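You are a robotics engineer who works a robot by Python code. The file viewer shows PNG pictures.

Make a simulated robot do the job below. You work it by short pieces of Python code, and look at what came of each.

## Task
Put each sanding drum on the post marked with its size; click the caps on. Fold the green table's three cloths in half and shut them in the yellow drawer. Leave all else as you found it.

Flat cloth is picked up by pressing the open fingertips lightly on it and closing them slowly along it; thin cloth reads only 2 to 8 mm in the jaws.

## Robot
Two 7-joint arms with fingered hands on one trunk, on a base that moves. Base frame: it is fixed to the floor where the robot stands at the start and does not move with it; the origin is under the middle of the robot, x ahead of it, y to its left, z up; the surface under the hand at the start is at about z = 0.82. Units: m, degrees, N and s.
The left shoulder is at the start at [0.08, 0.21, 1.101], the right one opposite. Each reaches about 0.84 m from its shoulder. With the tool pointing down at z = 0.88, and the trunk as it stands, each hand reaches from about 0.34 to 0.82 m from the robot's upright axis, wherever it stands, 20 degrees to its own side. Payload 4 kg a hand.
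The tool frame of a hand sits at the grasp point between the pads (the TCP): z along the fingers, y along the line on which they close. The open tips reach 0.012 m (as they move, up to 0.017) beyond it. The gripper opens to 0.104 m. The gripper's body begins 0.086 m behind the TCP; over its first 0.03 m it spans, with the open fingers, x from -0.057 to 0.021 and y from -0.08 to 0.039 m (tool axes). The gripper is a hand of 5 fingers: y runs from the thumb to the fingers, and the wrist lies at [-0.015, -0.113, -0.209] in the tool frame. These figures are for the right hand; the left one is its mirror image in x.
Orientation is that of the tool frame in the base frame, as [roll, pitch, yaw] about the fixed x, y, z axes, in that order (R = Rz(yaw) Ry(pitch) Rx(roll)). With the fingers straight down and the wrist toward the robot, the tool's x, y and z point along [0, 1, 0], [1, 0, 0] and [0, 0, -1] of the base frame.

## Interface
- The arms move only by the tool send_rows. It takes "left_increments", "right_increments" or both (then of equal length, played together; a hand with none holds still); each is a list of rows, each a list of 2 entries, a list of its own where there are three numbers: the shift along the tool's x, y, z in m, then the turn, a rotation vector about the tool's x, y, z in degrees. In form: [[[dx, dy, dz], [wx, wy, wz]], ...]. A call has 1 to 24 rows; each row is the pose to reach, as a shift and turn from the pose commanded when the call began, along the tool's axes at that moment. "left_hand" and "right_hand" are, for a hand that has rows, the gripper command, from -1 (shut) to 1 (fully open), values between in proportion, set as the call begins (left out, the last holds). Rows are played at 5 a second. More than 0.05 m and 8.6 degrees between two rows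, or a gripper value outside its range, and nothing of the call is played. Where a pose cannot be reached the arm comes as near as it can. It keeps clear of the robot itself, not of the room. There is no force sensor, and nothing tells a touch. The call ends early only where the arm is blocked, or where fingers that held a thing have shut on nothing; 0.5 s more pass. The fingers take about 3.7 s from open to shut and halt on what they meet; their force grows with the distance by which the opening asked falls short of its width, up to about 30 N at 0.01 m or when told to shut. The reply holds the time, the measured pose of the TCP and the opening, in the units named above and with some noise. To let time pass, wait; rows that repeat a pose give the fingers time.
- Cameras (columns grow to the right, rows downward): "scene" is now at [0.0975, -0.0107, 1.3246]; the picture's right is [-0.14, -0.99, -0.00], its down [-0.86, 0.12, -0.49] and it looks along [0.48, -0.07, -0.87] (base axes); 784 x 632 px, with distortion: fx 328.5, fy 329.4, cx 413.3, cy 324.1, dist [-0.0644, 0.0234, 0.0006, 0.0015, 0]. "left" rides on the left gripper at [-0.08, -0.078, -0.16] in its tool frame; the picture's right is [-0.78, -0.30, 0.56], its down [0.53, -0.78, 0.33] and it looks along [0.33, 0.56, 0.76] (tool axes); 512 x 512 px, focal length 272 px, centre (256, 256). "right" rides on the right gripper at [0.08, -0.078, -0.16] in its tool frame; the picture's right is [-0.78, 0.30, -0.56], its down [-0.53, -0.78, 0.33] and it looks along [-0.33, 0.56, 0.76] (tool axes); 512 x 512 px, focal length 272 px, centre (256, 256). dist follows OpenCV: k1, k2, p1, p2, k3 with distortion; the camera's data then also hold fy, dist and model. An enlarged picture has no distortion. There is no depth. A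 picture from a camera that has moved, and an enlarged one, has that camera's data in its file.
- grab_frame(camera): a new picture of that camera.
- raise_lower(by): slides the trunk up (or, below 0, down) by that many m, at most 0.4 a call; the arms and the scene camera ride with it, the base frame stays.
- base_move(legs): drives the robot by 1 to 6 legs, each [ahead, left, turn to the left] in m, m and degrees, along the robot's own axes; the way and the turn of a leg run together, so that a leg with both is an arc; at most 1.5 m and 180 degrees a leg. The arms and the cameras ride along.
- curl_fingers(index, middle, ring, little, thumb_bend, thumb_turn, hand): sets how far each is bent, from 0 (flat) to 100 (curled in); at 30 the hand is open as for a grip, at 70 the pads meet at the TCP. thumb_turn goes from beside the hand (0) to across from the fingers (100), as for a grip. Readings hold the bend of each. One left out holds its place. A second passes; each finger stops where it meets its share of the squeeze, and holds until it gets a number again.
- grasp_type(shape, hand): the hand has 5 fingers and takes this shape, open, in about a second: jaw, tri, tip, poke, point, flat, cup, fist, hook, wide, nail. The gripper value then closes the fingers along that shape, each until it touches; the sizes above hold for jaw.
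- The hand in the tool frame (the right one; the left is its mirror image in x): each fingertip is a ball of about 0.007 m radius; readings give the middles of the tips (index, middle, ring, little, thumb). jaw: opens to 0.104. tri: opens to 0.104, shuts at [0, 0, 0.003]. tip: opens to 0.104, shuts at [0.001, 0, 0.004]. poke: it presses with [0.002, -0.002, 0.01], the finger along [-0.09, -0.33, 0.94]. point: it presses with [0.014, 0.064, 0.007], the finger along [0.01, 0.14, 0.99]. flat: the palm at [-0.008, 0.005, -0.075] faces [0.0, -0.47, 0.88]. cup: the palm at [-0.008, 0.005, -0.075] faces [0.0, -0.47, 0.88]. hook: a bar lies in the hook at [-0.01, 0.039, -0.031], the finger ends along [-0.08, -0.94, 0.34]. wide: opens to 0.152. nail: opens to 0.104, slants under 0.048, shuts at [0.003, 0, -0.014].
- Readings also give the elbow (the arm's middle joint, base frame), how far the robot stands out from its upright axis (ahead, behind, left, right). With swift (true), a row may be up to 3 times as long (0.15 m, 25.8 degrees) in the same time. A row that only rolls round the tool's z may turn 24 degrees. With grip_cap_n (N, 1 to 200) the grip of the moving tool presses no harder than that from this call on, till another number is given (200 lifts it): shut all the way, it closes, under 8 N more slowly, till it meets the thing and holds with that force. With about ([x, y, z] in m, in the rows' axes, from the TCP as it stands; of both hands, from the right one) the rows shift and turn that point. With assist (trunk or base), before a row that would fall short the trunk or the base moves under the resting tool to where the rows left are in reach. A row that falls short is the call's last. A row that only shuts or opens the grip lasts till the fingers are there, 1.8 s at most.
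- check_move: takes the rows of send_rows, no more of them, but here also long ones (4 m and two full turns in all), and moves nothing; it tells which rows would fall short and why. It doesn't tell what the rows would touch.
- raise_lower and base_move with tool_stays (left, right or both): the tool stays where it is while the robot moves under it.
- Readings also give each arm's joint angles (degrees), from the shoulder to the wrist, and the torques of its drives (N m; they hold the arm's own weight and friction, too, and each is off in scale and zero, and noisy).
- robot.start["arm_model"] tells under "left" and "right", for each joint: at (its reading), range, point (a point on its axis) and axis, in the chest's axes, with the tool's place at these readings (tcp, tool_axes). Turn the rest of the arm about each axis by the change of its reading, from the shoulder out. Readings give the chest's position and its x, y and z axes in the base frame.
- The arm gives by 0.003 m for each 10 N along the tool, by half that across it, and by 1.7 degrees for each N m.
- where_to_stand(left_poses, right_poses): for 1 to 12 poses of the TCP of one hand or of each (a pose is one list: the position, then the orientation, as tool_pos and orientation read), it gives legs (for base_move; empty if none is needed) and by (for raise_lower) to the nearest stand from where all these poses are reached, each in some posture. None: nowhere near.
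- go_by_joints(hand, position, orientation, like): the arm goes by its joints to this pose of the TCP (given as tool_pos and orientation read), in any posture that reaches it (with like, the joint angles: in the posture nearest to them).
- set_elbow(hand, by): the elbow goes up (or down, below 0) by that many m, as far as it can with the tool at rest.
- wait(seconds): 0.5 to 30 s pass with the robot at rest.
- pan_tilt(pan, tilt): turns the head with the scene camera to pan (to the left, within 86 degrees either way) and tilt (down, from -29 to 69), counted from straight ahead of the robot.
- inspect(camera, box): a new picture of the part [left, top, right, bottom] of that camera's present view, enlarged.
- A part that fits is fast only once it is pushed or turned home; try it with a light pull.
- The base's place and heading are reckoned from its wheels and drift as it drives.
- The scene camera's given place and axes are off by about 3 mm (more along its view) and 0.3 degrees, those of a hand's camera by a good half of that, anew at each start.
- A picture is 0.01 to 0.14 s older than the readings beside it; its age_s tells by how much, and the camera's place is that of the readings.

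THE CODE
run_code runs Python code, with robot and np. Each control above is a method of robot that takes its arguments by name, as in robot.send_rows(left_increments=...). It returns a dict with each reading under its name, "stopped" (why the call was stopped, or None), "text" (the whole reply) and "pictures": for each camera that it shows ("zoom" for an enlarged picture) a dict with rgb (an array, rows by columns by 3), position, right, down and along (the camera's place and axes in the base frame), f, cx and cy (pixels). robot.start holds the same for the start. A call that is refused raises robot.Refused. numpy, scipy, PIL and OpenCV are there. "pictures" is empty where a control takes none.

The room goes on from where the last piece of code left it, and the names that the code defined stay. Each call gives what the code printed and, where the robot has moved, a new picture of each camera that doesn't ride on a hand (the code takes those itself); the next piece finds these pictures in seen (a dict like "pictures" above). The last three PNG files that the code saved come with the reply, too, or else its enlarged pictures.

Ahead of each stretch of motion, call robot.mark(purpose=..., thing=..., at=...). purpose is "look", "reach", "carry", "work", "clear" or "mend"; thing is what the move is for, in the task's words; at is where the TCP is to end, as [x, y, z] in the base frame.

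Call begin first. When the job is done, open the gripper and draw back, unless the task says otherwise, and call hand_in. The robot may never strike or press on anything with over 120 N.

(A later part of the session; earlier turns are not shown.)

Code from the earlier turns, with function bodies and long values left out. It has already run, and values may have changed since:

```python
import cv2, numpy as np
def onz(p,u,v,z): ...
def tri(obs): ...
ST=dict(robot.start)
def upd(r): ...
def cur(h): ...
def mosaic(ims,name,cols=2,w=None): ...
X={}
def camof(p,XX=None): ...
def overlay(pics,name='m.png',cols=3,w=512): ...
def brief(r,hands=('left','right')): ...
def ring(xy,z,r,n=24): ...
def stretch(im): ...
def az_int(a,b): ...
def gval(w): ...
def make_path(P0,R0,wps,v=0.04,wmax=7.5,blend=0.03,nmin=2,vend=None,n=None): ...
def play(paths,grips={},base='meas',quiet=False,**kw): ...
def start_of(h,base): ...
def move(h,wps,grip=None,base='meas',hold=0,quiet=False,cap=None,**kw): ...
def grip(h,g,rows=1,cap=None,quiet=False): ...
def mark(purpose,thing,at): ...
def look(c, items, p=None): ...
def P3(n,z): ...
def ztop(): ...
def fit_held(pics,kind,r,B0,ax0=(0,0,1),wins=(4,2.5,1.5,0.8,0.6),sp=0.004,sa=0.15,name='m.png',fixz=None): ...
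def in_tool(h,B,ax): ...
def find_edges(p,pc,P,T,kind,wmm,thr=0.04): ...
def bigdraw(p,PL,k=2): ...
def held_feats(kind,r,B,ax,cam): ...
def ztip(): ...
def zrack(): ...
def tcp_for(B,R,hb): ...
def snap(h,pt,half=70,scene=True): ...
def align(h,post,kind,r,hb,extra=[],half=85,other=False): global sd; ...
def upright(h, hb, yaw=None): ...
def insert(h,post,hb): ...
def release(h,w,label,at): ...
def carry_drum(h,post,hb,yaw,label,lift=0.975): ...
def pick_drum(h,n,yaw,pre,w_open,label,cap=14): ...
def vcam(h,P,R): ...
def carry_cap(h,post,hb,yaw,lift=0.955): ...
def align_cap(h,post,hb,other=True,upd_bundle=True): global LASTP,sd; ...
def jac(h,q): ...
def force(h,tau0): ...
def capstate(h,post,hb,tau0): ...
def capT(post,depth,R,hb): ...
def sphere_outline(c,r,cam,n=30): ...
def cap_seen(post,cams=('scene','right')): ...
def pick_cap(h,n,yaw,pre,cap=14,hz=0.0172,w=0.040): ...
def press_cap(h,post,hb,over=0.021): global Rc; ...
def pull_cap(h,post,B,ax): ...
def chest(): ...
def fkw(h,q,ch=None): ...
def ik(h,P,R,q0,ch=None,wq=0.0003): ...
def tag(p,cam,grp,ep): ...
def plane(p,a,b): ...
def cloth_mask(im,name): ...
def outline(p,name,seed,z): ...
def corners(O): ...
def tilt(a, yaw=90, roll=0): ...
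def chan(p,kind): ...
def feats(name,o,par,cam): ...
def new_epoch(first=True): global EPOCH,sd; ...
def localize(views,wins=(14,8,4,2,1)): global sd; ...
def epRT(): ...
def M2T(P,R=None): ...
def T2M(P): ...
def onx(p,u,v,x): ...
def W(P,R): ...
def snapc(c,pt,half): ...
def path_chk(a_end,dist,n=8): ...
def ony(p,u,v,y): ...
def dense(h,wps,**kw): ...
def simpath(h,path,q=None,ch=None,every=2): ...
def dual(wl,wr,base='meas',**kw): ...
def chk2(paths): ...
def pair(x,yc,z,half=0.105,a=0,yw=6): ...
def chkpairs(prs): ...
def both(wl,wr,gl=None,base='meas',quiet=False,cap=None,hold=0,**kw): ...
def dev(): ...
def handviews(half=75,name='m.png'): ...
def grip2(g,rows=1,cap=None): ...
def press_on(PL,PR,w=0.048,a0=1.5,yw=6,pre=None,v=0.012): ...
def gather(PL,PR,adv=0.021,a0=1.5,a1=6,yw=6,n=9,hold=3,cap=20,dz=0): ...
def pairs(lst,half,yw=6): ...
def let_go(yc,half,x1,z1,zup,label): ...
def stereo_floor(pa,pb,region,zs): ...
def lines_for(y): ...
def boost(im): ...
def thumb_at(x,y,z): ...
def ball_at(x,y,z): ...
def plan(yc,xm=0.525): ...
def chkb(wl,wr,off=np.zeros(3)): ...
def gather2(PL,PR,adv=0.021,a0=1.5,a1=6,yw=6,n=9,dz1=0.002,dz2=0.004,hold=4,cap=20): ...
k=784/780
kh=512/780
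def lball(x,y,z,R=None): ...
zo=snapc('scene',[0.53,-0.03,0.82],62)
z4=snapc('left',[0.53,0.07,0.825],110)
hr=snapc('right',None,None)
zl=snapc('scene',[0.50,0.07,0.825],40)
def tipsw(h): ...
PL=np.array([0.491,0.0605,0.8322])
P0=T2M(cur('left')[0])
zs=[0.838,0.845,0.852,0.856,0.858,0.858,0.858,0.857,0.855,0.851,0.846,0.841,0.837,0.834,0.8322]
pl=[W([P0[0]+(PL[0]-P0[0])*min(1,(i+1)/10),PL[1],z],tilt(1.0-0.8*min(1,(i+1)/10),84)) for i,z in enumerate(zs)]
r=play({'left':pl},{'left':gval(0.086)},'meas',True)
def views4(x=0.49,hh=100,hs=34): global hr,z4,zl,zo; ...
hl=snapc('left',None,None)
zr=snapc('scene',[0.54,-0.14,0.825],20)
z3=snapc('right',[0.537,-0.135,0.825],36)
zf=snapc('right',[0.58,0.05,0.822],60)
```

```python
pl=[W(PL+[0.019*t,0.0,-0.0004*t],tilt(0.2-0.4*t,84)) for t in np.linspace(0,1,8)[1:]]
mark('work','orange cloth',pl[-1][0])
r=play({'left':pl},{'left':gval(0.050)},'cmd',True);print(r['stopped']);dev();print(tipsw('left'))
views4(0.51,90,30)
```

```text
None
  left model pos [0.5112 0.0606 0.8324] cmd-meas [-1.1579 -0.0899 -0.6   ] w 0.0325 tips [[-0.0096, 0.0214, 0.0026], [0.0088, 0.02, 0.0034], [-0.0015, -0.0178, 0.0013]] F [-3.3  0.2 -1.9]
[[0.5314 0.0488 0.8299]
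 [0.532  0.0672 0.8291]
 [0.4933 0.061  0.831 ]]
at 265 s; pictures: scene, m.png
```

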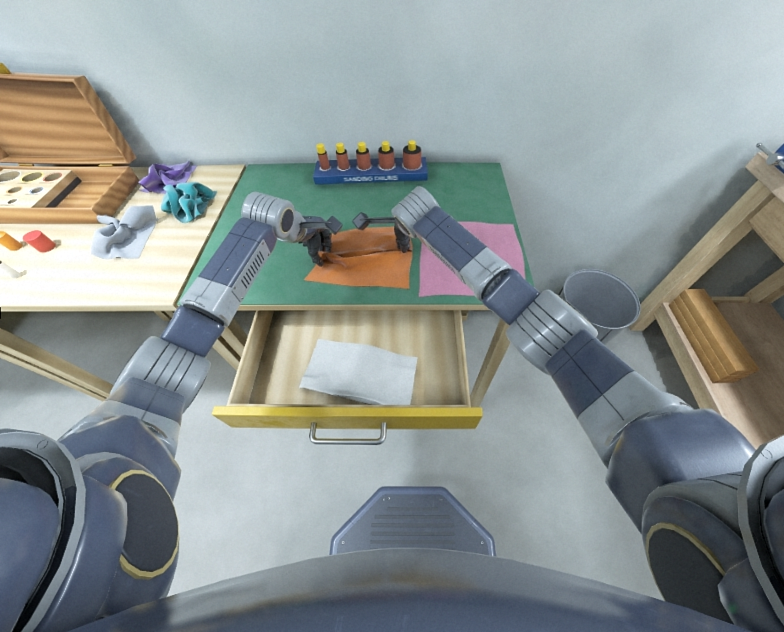

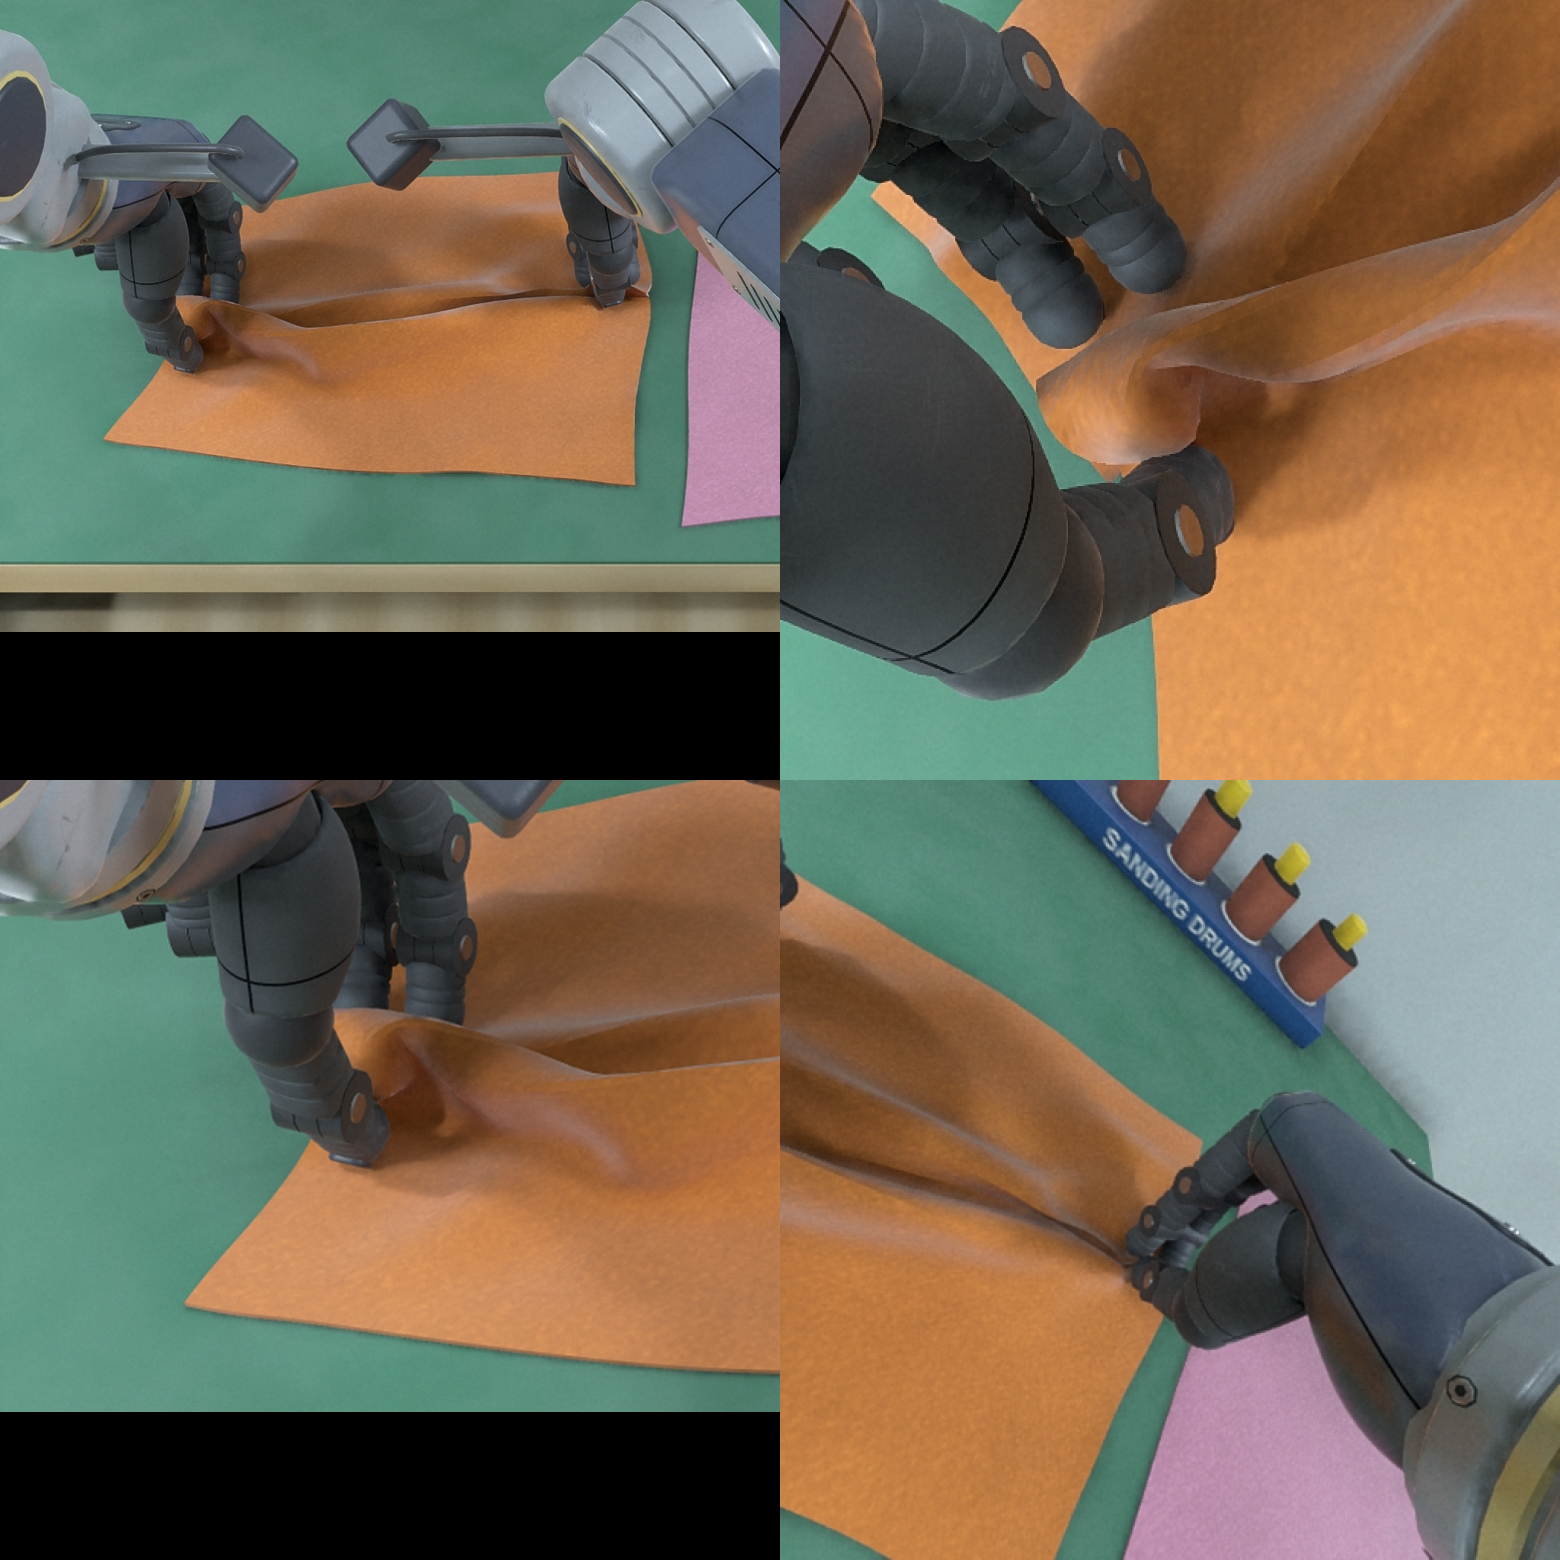

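```python
z4=snapc('left',[0.508,0.06,0.84],48);zl=snapc('scene',[0.508,0.055,0.84],16);hl=snapc('left',None,None)
mosaic([z4,zl],'m.png',2,800);mosaic([hl],'m2.png',1,900)
print('nl',onz(camof(zo),104*k,439*k,0.8222),'far',onz(camof(zo),245*k,200*k,0.8222))
```

```text
nl [0.4438 0.0972 0.8222] far [0.6074 0.0547 0.8222]
at 265 s; pictures: m.png, m2.png
```

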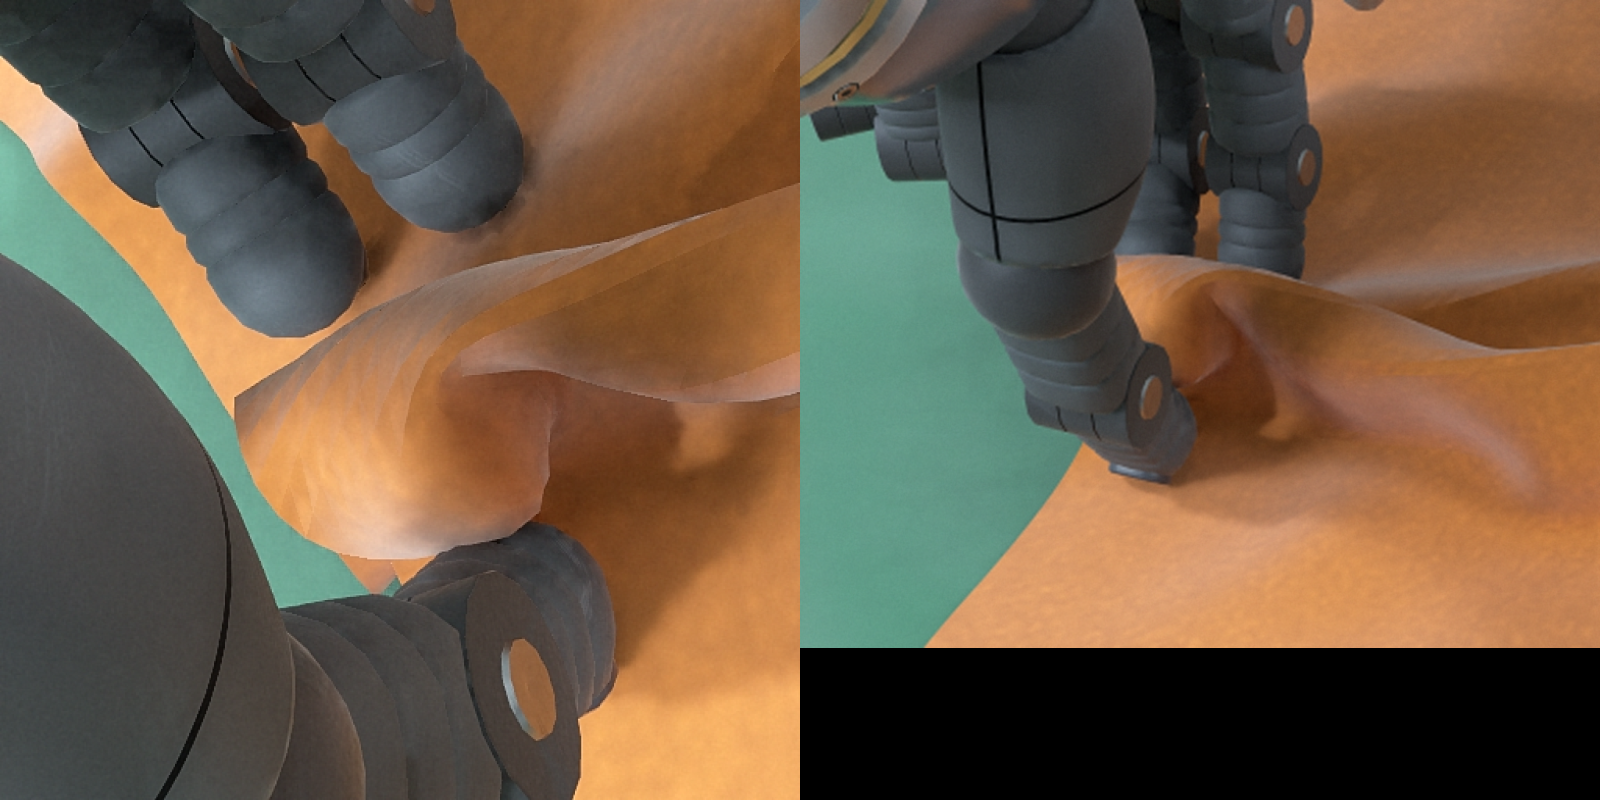

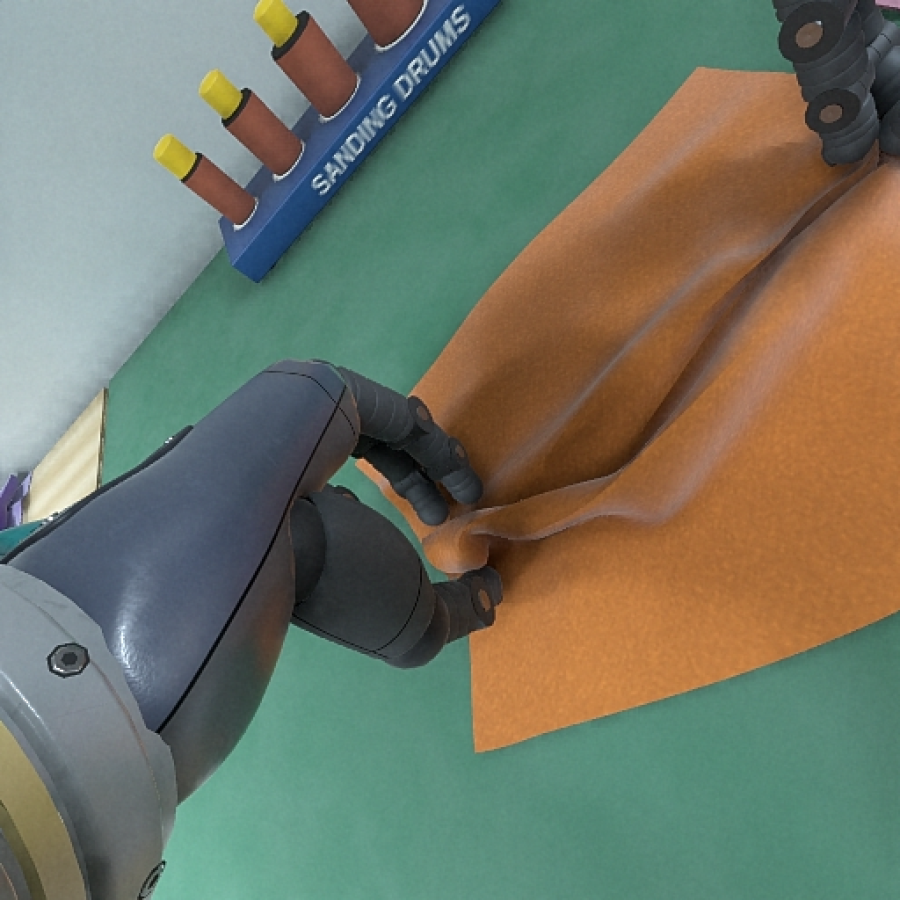

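```python
ts=np.linspace(0,1,15)[1:]
def ez(t): return min(1,t*14/12.5)
pl=[W([0.511-0.025*ez(t),0.0606-0.003*t,0.8316],tilt(1.35/(0.042+0.073*ez(t))*0.0573*(1+0.25*t),84)) for t in ts]
sm=lambda t:t*t*(3-2*t)
pr=[W([0.546-0.022*sm(t),-0.1354+0.001*t,0.835+0.014*sm(min(1,2*t))],tilt(6,96)) for t in ts]
print([round(1.35/(0.042+0.073*ez(t))*0.0573*(1+0.25*t),2) for t in ts])
mark('mend','orange cloth',pl[-1][0])
r=play({'left':pl,'right':pr},{'left':gval(0.100)},'meas',True);print(r['stopped']);dev();print(tipsw('left'))
views4(0.49,110,36)
```

```text
[np.float64(1.65), np.float64(1.49), np.float64(1.37), np.float64(1.27), np.float64(1.18), np.float64(1.11), np.float64(1.05), np.float64(1.0), np.float64(0.95), np.float64(0.91), np.float64(0.87), np.float64(0.84), np.float64(0.83), np.float64(0.84)]
None
  left model pos [0.4854 0.058  0.8331] cmd-meas [ 0.627  -0.3626 -1.5   ] w 0.0923 tips [[-0.009, 0.0514, 0.0051], [0.0084, 0.0518, 0.0043], [0.0024, -0.0499, 0.0038]] F [-3.5 -1.3 -5.3]
  right model pos [ 0.5236 -0.1357  0.849 ] cmd-meas [0.4079 1.3385 0.    ] w 0.0 tips [[0.0099, -0.0034, 0.0015], [-0.0087, -0.0041, 0.0025], [0.001, -0.0151, 0.0009]] F [-4.7 -1.1  3.4]
[[0.5356 0.0436 0.8284]
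 [0.5378 0.0608 0.8293]
 [0.436  0.0657 0.8289]]
at 269 s; pictures: scene, m.png
```

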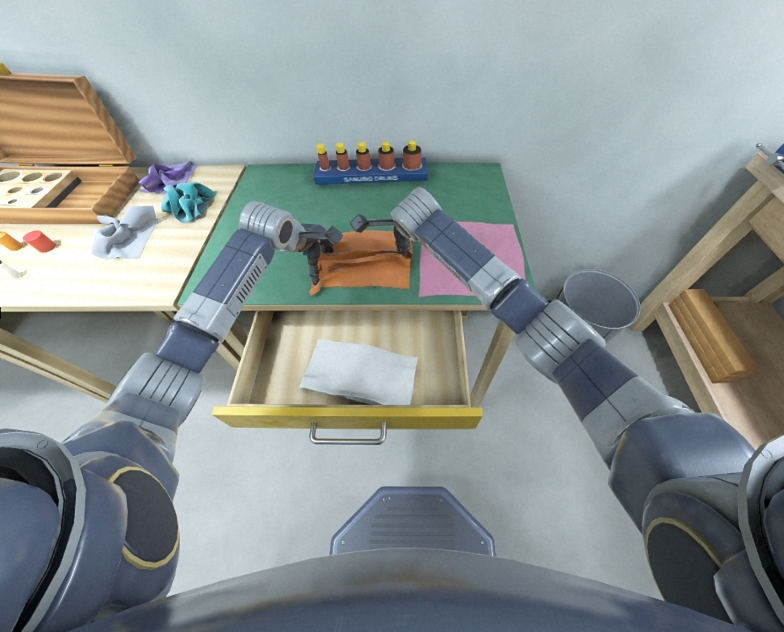

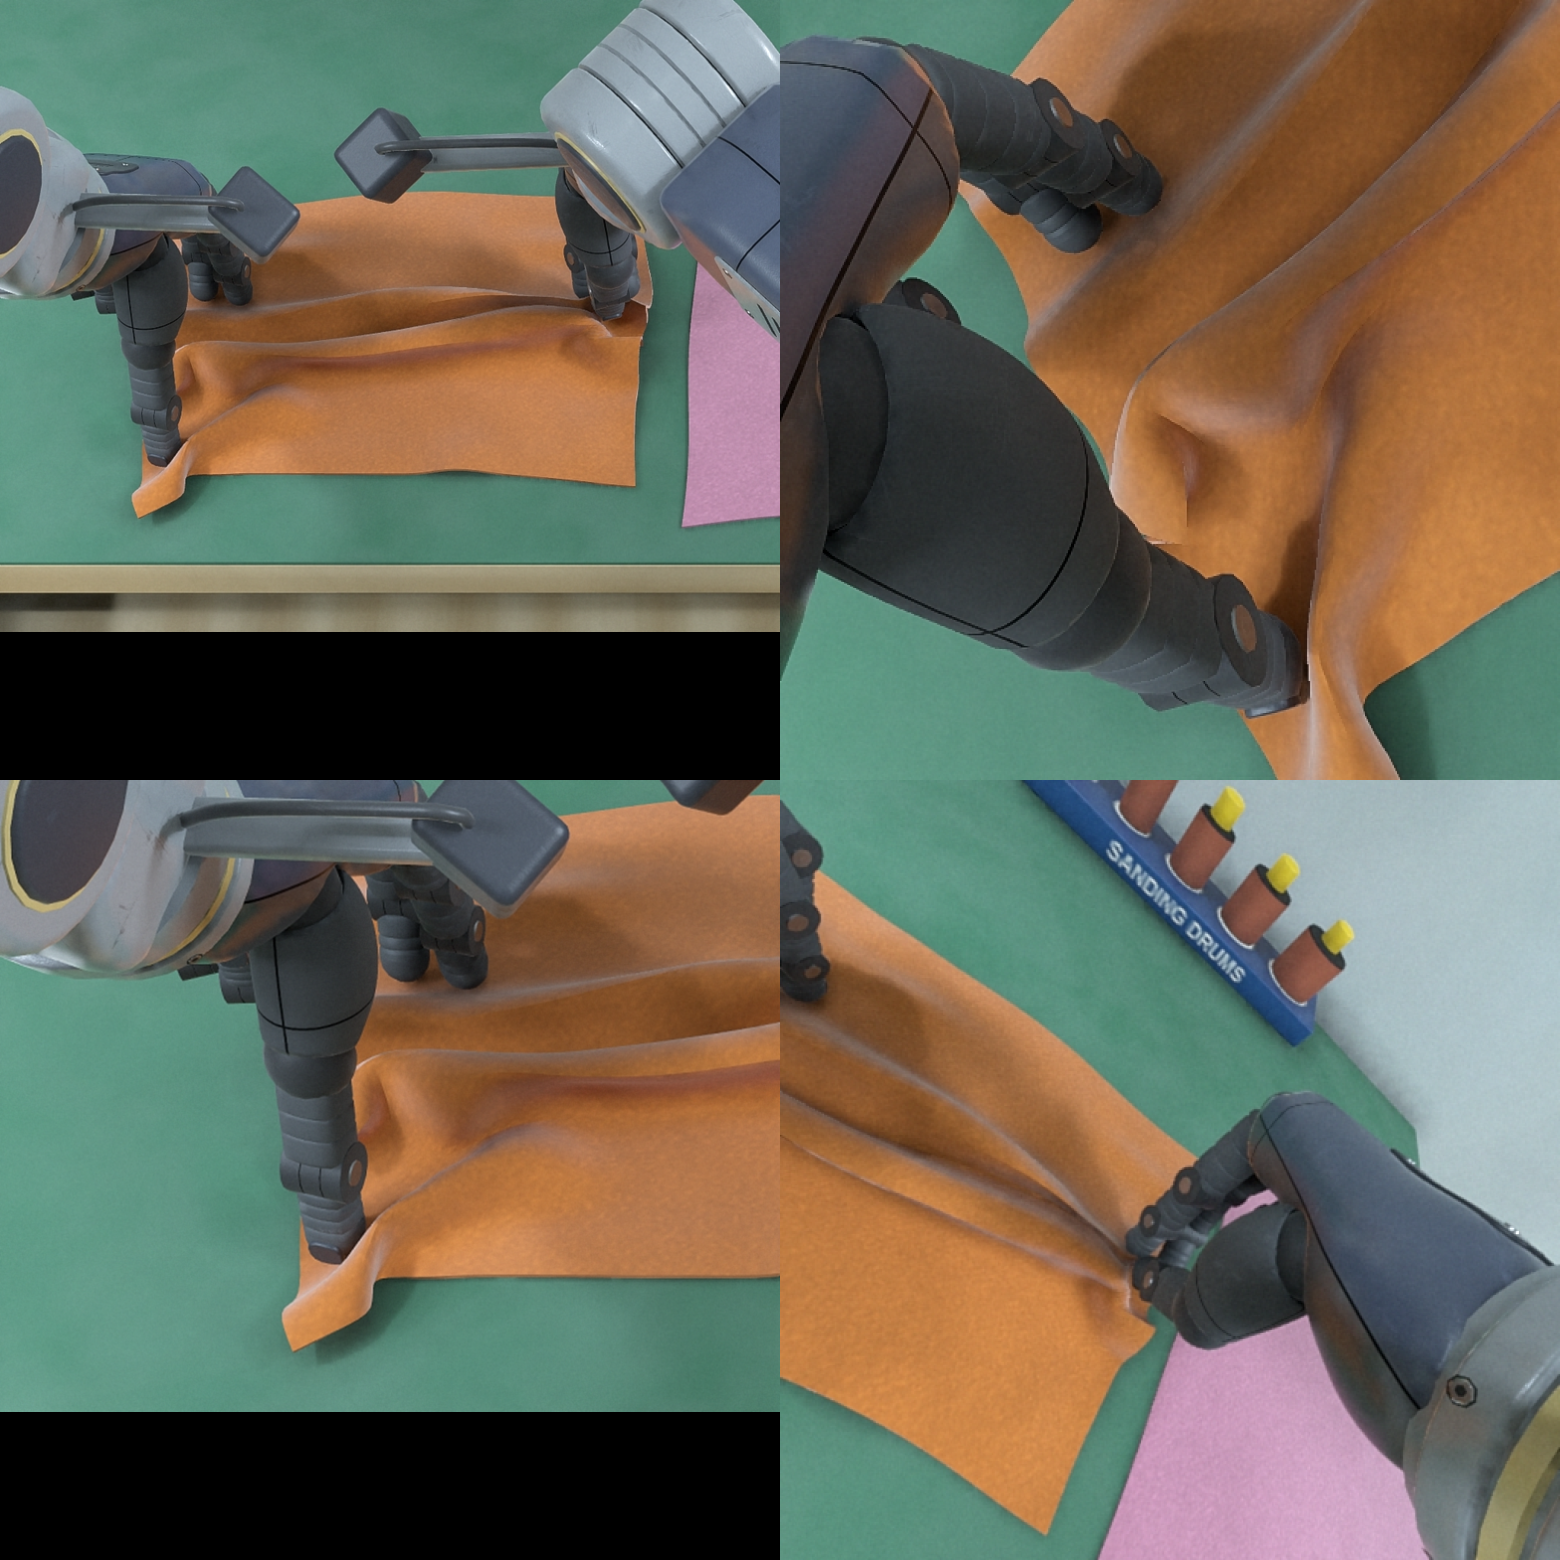

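```python
pl=make_path(*cur('left'),[W([0.485,0.058,0.872],tilt(2,84)),W([0.425,0.066,0.880],tilt(3,84))],v=0.016,blend=0.015)
pr=make_path(*cur('right'),[W([0.526,-0.135,0.878],tilt(5,96)),W([0.435,-0.130,0.880],tilt(3,96))],v=0.022,blend=0.015)
pr=[cur('right')]*3+pr
print(len(pl),len(pr))
mark('mend','orange cloth',pr[-1][0])
r=play({'left':pl,'right':pr},{'left':gval(0.038),'right':gval(0.038)},'meas',True);print(r['stopped']);dev()
zo=snapc('scene',[0.50,-0.03,0.82],66);z4=snapc('left',[0.45,0.05,0.825],110);z3=snapc('right',[0.45,-0.11,0.825],110);zl=snapc('scene',[0.44,0.06,0.825],30);mosaic([zo,zl,z4,z3],'m.png',2,780)
```

```text
9 11
STOPPED stopped in row 5 (left hand): the held thing left the tool; the commanded pose is now the measured one
stopped in row 5 (left hand): the held thing left the tool; the commanded pose is now the measured one
at 270 s; pictures: scene, m.png
```

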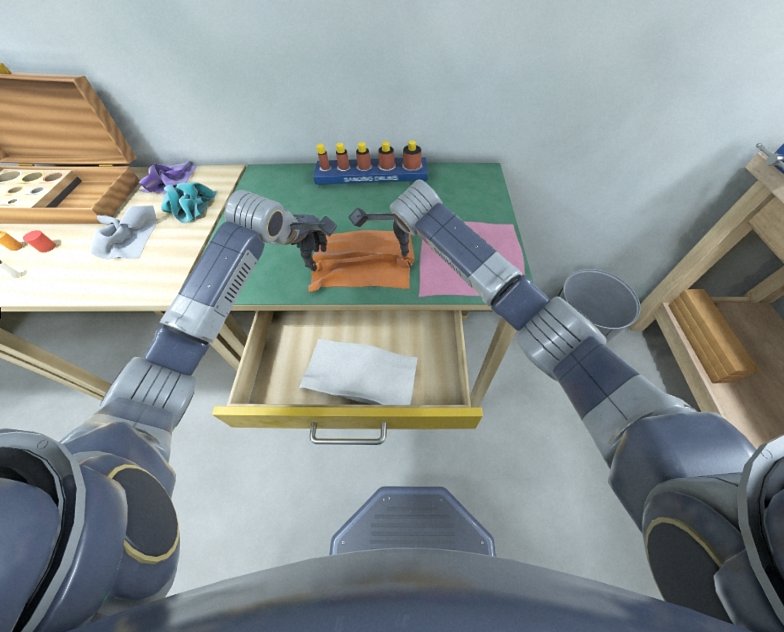

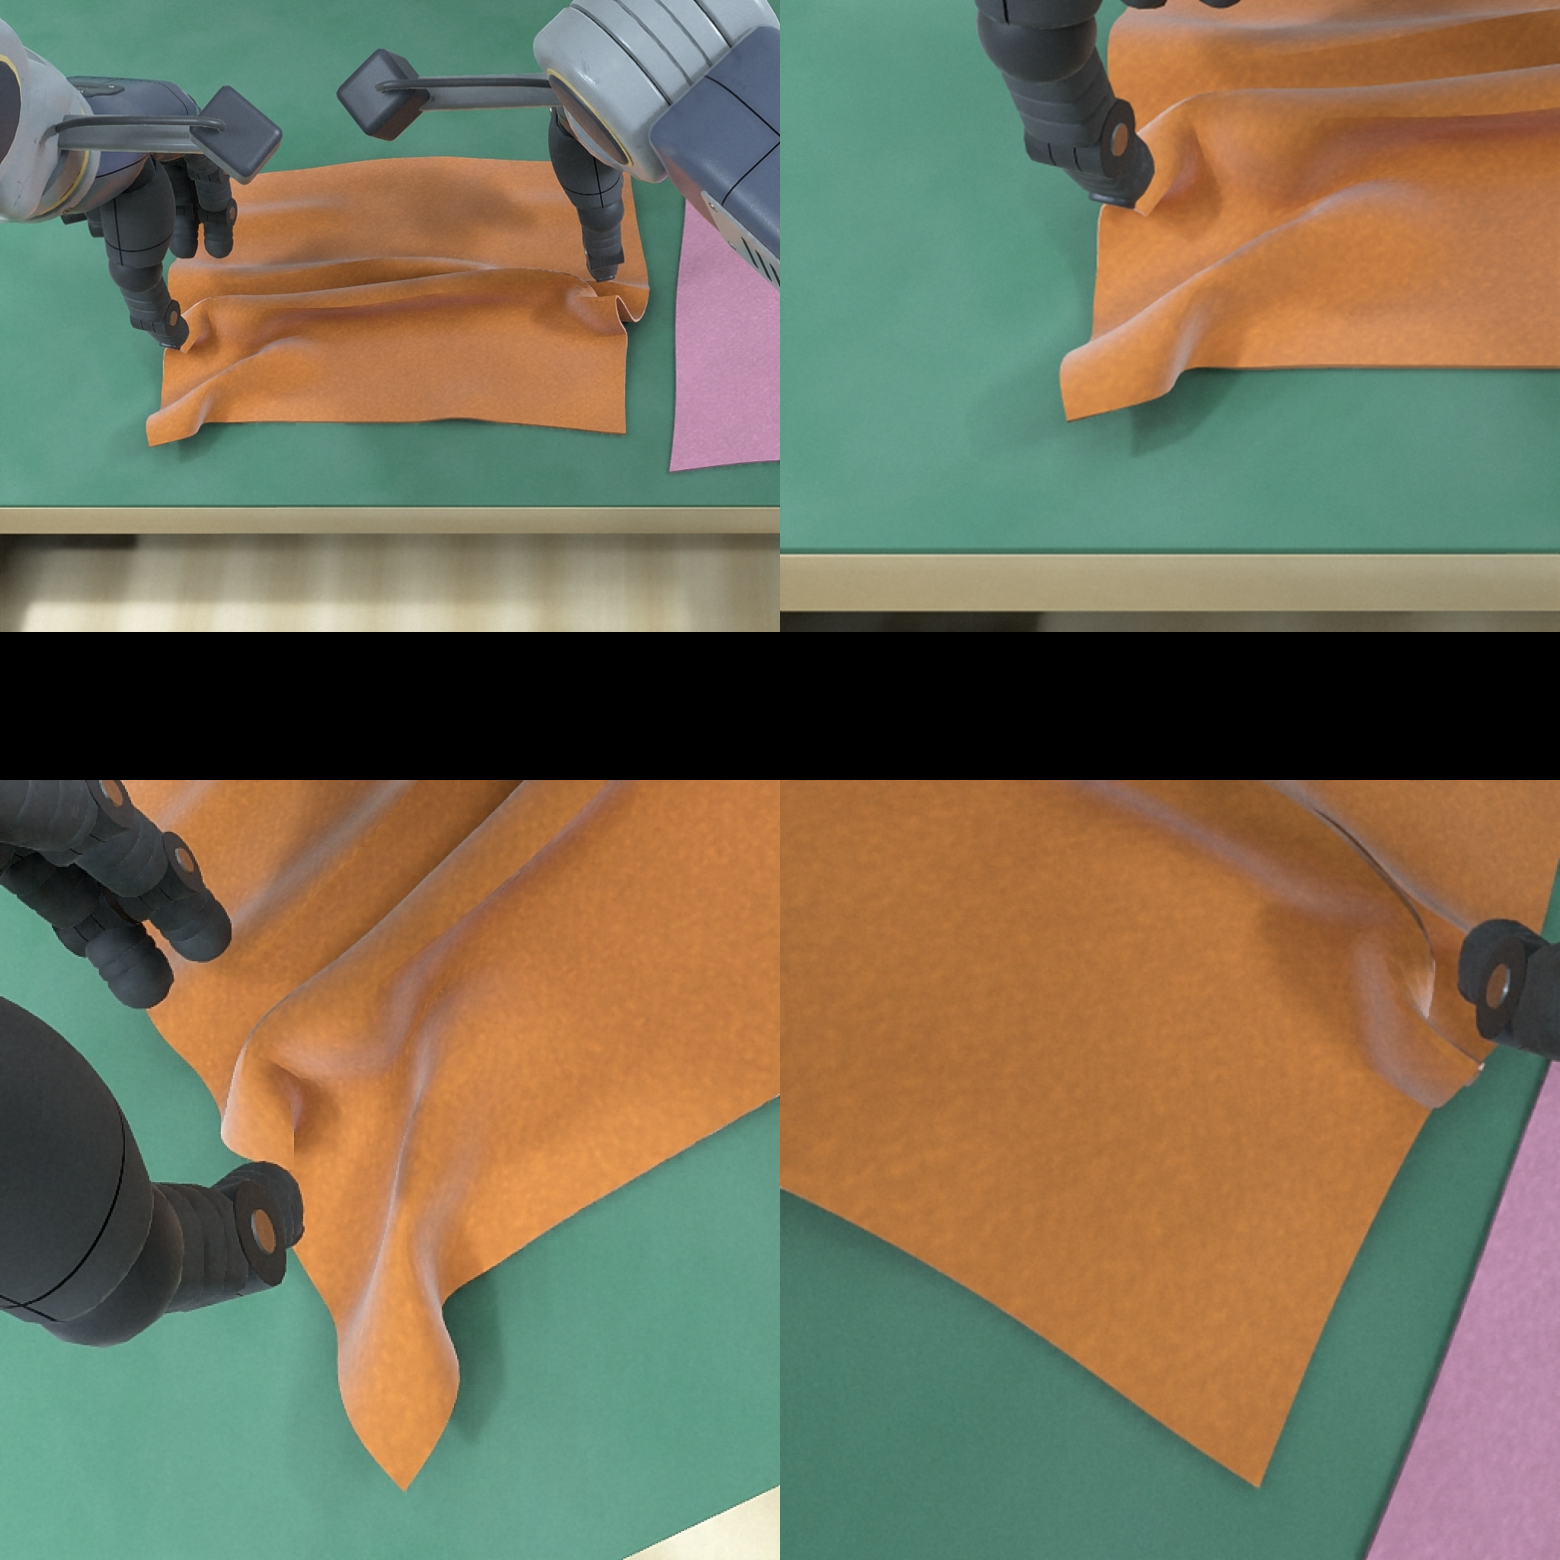

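```python
for h in('left','right'): print(h,T2M(cur(h)[0]),ST[h+'_grip_width'],ST[h+'_fingertips'])
S=lambda u,v:(camof(zl),(u-780)*k,v*k);L=lambda u,v:(camof(z4),u*kh,(v-780)*kh);Rr=lambda u,v:(camof(z3),(u-780)*kh,(v-780)*kh)
print('tip',tri([S(1067,421),L(404,1492)]))
print('left top',tri([S(1061,362),L(340,1385)]))
print('near top',tri([S(1172,388),L(459,1375)]))
print('near base',tri([S(1190,368),L(445,1300)]))
print('left base',tri([S(1092,340),L(325,1300)]))
print('nr',onz(*Rr(1259,1487),0.8222),onz(camof(zo),626*k,433*k,0.8222))
for u,v in[(1130,1400),(1000,1310),(860,1230),(1320,1340),(1380,1210),(1432,1110)]: print(onz(*Rr(u,v),0.8222))
hr=snapc('right',None,None);zz=snapc('right',[0.42,0.06,0.83],40);mosaic([hr,zz],'m.png',2,780)
```

```text
left [0.473  0.0598 0.8689] 0.0434 [[-0.0078, 0.0284, 0.0045], [0.0087, 0.0278, 0.0035], [0.0253, -0.0076, -0.0556], [0.0364, -0.0069, -0.0606], [0.0005, -0.0278, 0.0036]]
right [ 0.524  -0.1352  0.8616] 0.0395 [[0.0087, 0.0258, 0.0038], [-0.0089, 0.0259, 0.0036], [-0.0251, -0.0061, -0.0556], [-0.0357, -0.0068, -0.0622], [-0.0006, -0.0274, 0.0032]]
tip (array([0.3966, 0.0738, 0.8352]), [0.0006700202362621513, 0.0006700202362621446])
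left top (array([0.4178, 0.08  , 0.8293]), [0.001139894681601803, 0.001139894681601748])
near top (array([0.4087, 0.0547, 0.832 ]), [3.5856857564887823e-06, 3.5856857565289126e-06])
near base (array([0.4226, 0.0544, 0.8221]), [0.0009373361184368883, 0.0009373361184368773])
left base (array([0.4363, 0.0806, 0.8154]), [0.0005431306275040024, 0.000543130627504052])
nr [ 0.4175 -0.1489  0.8222] [ 0.417  -0.1492  0.8222]
[ 0.4204 -0.1232  0.8222]
[ 0.4234 -0.0987  0.8222]
[ 0.4247 -0.0754  0.8222]
[ 0.4377 -0.1486  0.8222]
[ 0.4592 -0.1493  0.8222]
[ 0.479  -0.1512  0.8222]
at 270 s; pictures: m.png
```

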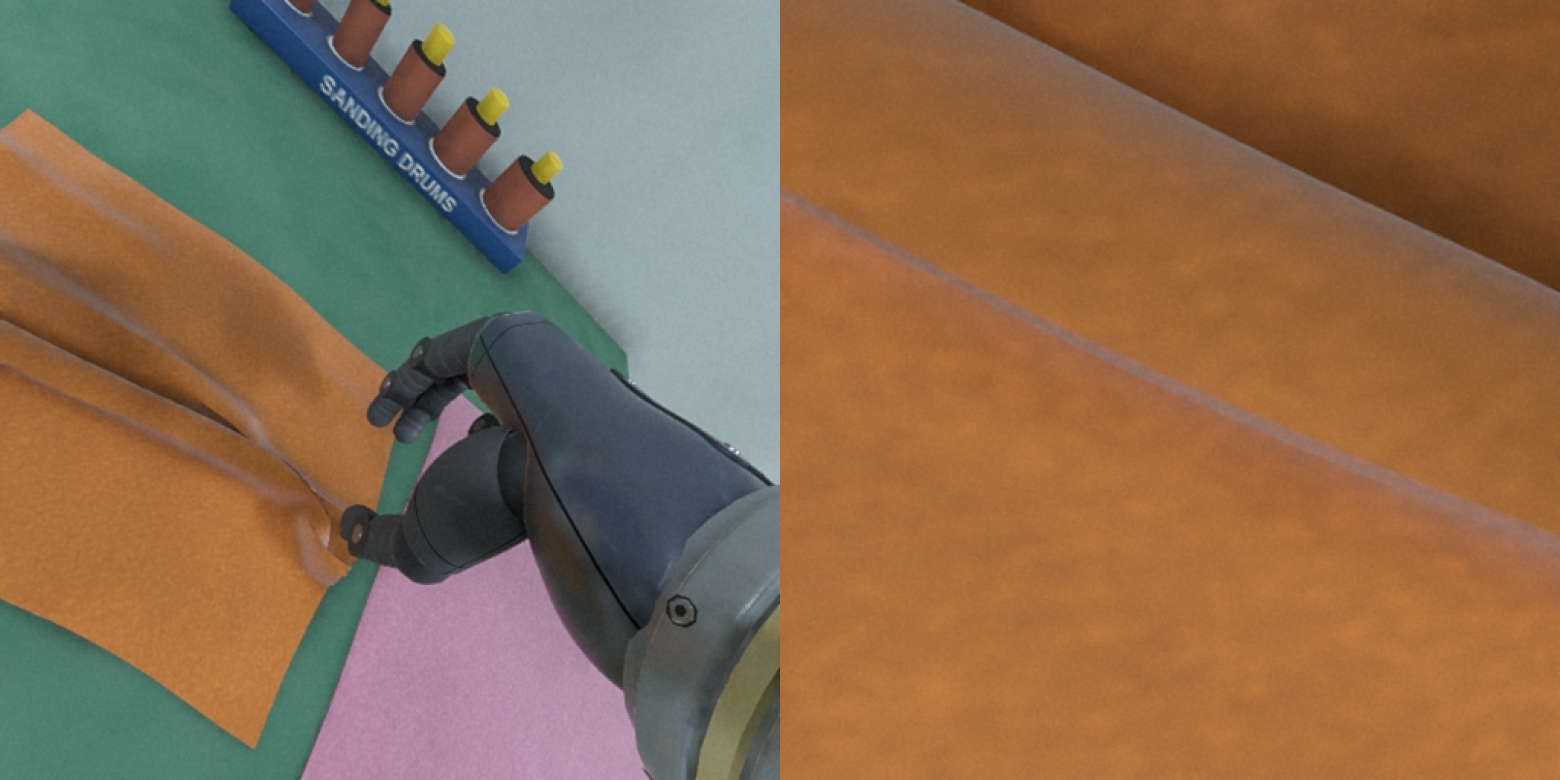

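```python
PL=np.array([0.4065,0.0635,0.8305]);PR=np.array([0.4365,-0.1315,0.8302])
wl=[W([0.43,0.063,0.874],tilt(3,84)),W(PL+[-0.002,0,0.030],tilt(3.5,84)),W(PL,tilt(3.5,84))]
wr=[W([0.51,-0.135,0.879],tilt(4,96)),W(PR+[0,0,0.036],tilt(2.7,96)),W(PR,tilt(2.7,96))]
pp=dual(wl,wr,v=0.016,blend=0.015)
mark('reach','orange cloth',wr[-1][0])
r=play(pp,{'left':gval(0.028),'right':gval(0.039)},'meas',True);print(r['stopped'],len(pp['left']));dev();print(tipsw('left'),tipsw('right'))
def views(hh=70,hs=22):
    global zo,z4,z3,zl,zr
    a=T2M(cur('left')[0]);b=T2M(cur('right')[0])
    z4=snapc('left',a,hh);z3=snapc('right',b,hh);zl=snapc('scene',a,hs);zr=snapc('scene',b,hs);mosaic([zl,zr,z4,z3],'m.png',2,780)
views()
```

```text
None 11
  left model pos [0.4059 0.0633 0.8344] cmd-meas [ 0.5595  0.1591 -3.9   ] w 0.0276 tips [[-0.0091, 0.0214, 0.0042], [0.0087, 0.0216, 0.0032], [0.0012, -0.0221, 0.0032]] F [-1.7 -2.5 -8.7]
  right model pos [ 0.4355 -0.1317  0.8335] cmd-meas [ 1.0245  0.2027 -3.3   ] w 0.0398 tips [[0.0087, 0.0258, 0.0038], [-0.0089, 0.0259, 0.0036], [-0.0006, -0.0274, 0.0032]] F [-2.7  0.1 -5.4]
[[0.4265 0.052  0.8316]
 [0.4285 0.0696 0.8326]
 [0.3844 0.0669 0.8297]] [[ 0.4604 -0.1203  0.8311]
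 [ 0.4623 -0.1378  0.8312]
 [ 0.4085 -0.1352  0.8289]]
at 273 s; pictures: scene, m.png
```

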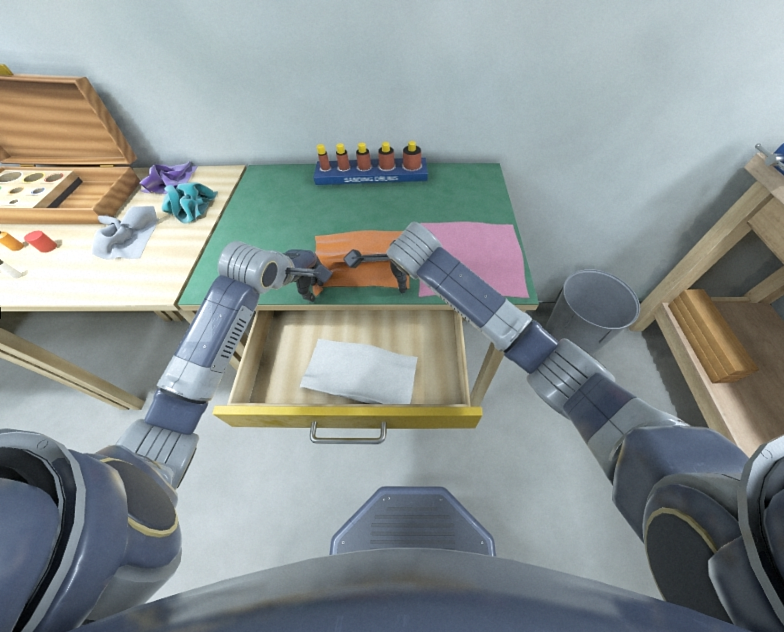

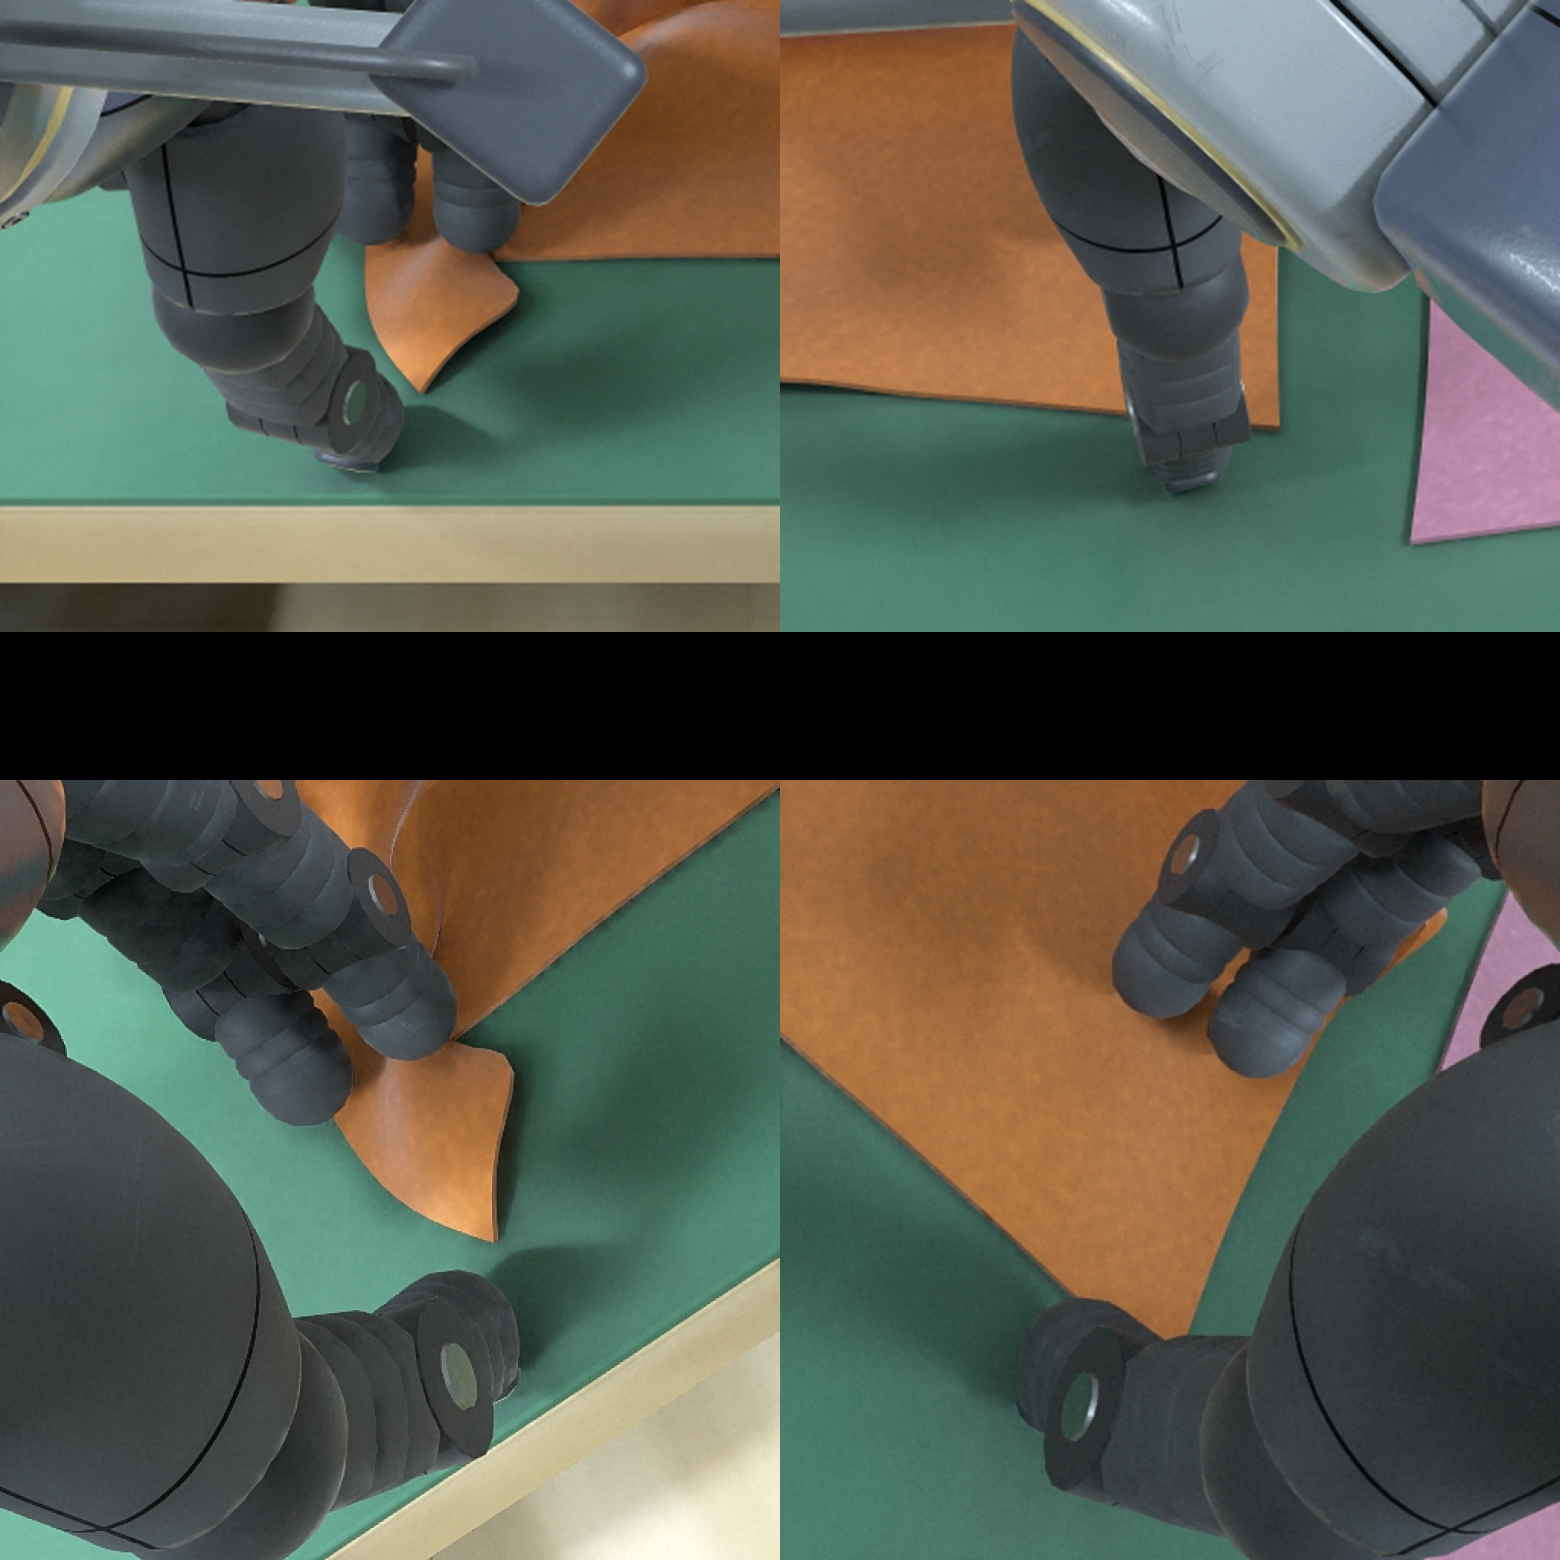

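```python
n=8
pl=[W([0.4065+0.010*t,0.0625,0.8315],tilt(0.5+1.5*t,84)) for t in np.r_[0,0,np.linspace(0,1,6)[1:],1,1,1]]
pr=[W([0.4360-0.019*t,-0.1315-0.0015*t,0.8308],tilt(1.2+2.3*t**1.5,96)) for t in np.r_[0,np.linspace(0,1,8)[1:],1,1]]
mark('work','orange cloth',pr[-1][0])
r=play({'left':pl,'right':pr},{'left':-1,'right':-1},'cmd',True,grip_cap_n=20);print(r['stopped']);dev();print(tipsw('left'),tipsw('right'),ST['left_bend'],ST['right_bend'])
views(55,18)
```

```text
None
  left model pos [0.4158 0.062  0.8329] cmd-meas [ 0.654   0.5061 -1.4   ] w 0.0 tips [[-0.0081, 0.0144, 0.0029], [0.0098, -0.0079, -0.0009], [-0.0018, 0.006, -0.0015]] F [-3.9 -1.3 -5.1]
  right model pos [ 0.4167 -0.133   0.834 ] cmd-meas [ 0.3169  0.0062 -3.2   ] w 0.0 tips [[0.0096, 0.0022, 0.0043], [-0.008, 0.0076, 0.0054], [0.0002, -0.0049, 0.0038]] F [-4.7 -2.3 -5.6]
[[0.4294 0.0524 0.8306]
 [0.409  0.0726 0.8334]
 [0.4216 0.0596 0.8346]] [[ 0.4181 -0.1232  0.8298]
 [ 0.4255 -0.1401  0.8291]
 [ 0.4121 -0.1333  0.8299]] [66.0, 75.0, 98.0, 99.0, 70.0, 100.0] [70.0, 69.0, 95.0, 96.0, 70.0, 100.0]
at 276 s; pictures: scene, m.png
```

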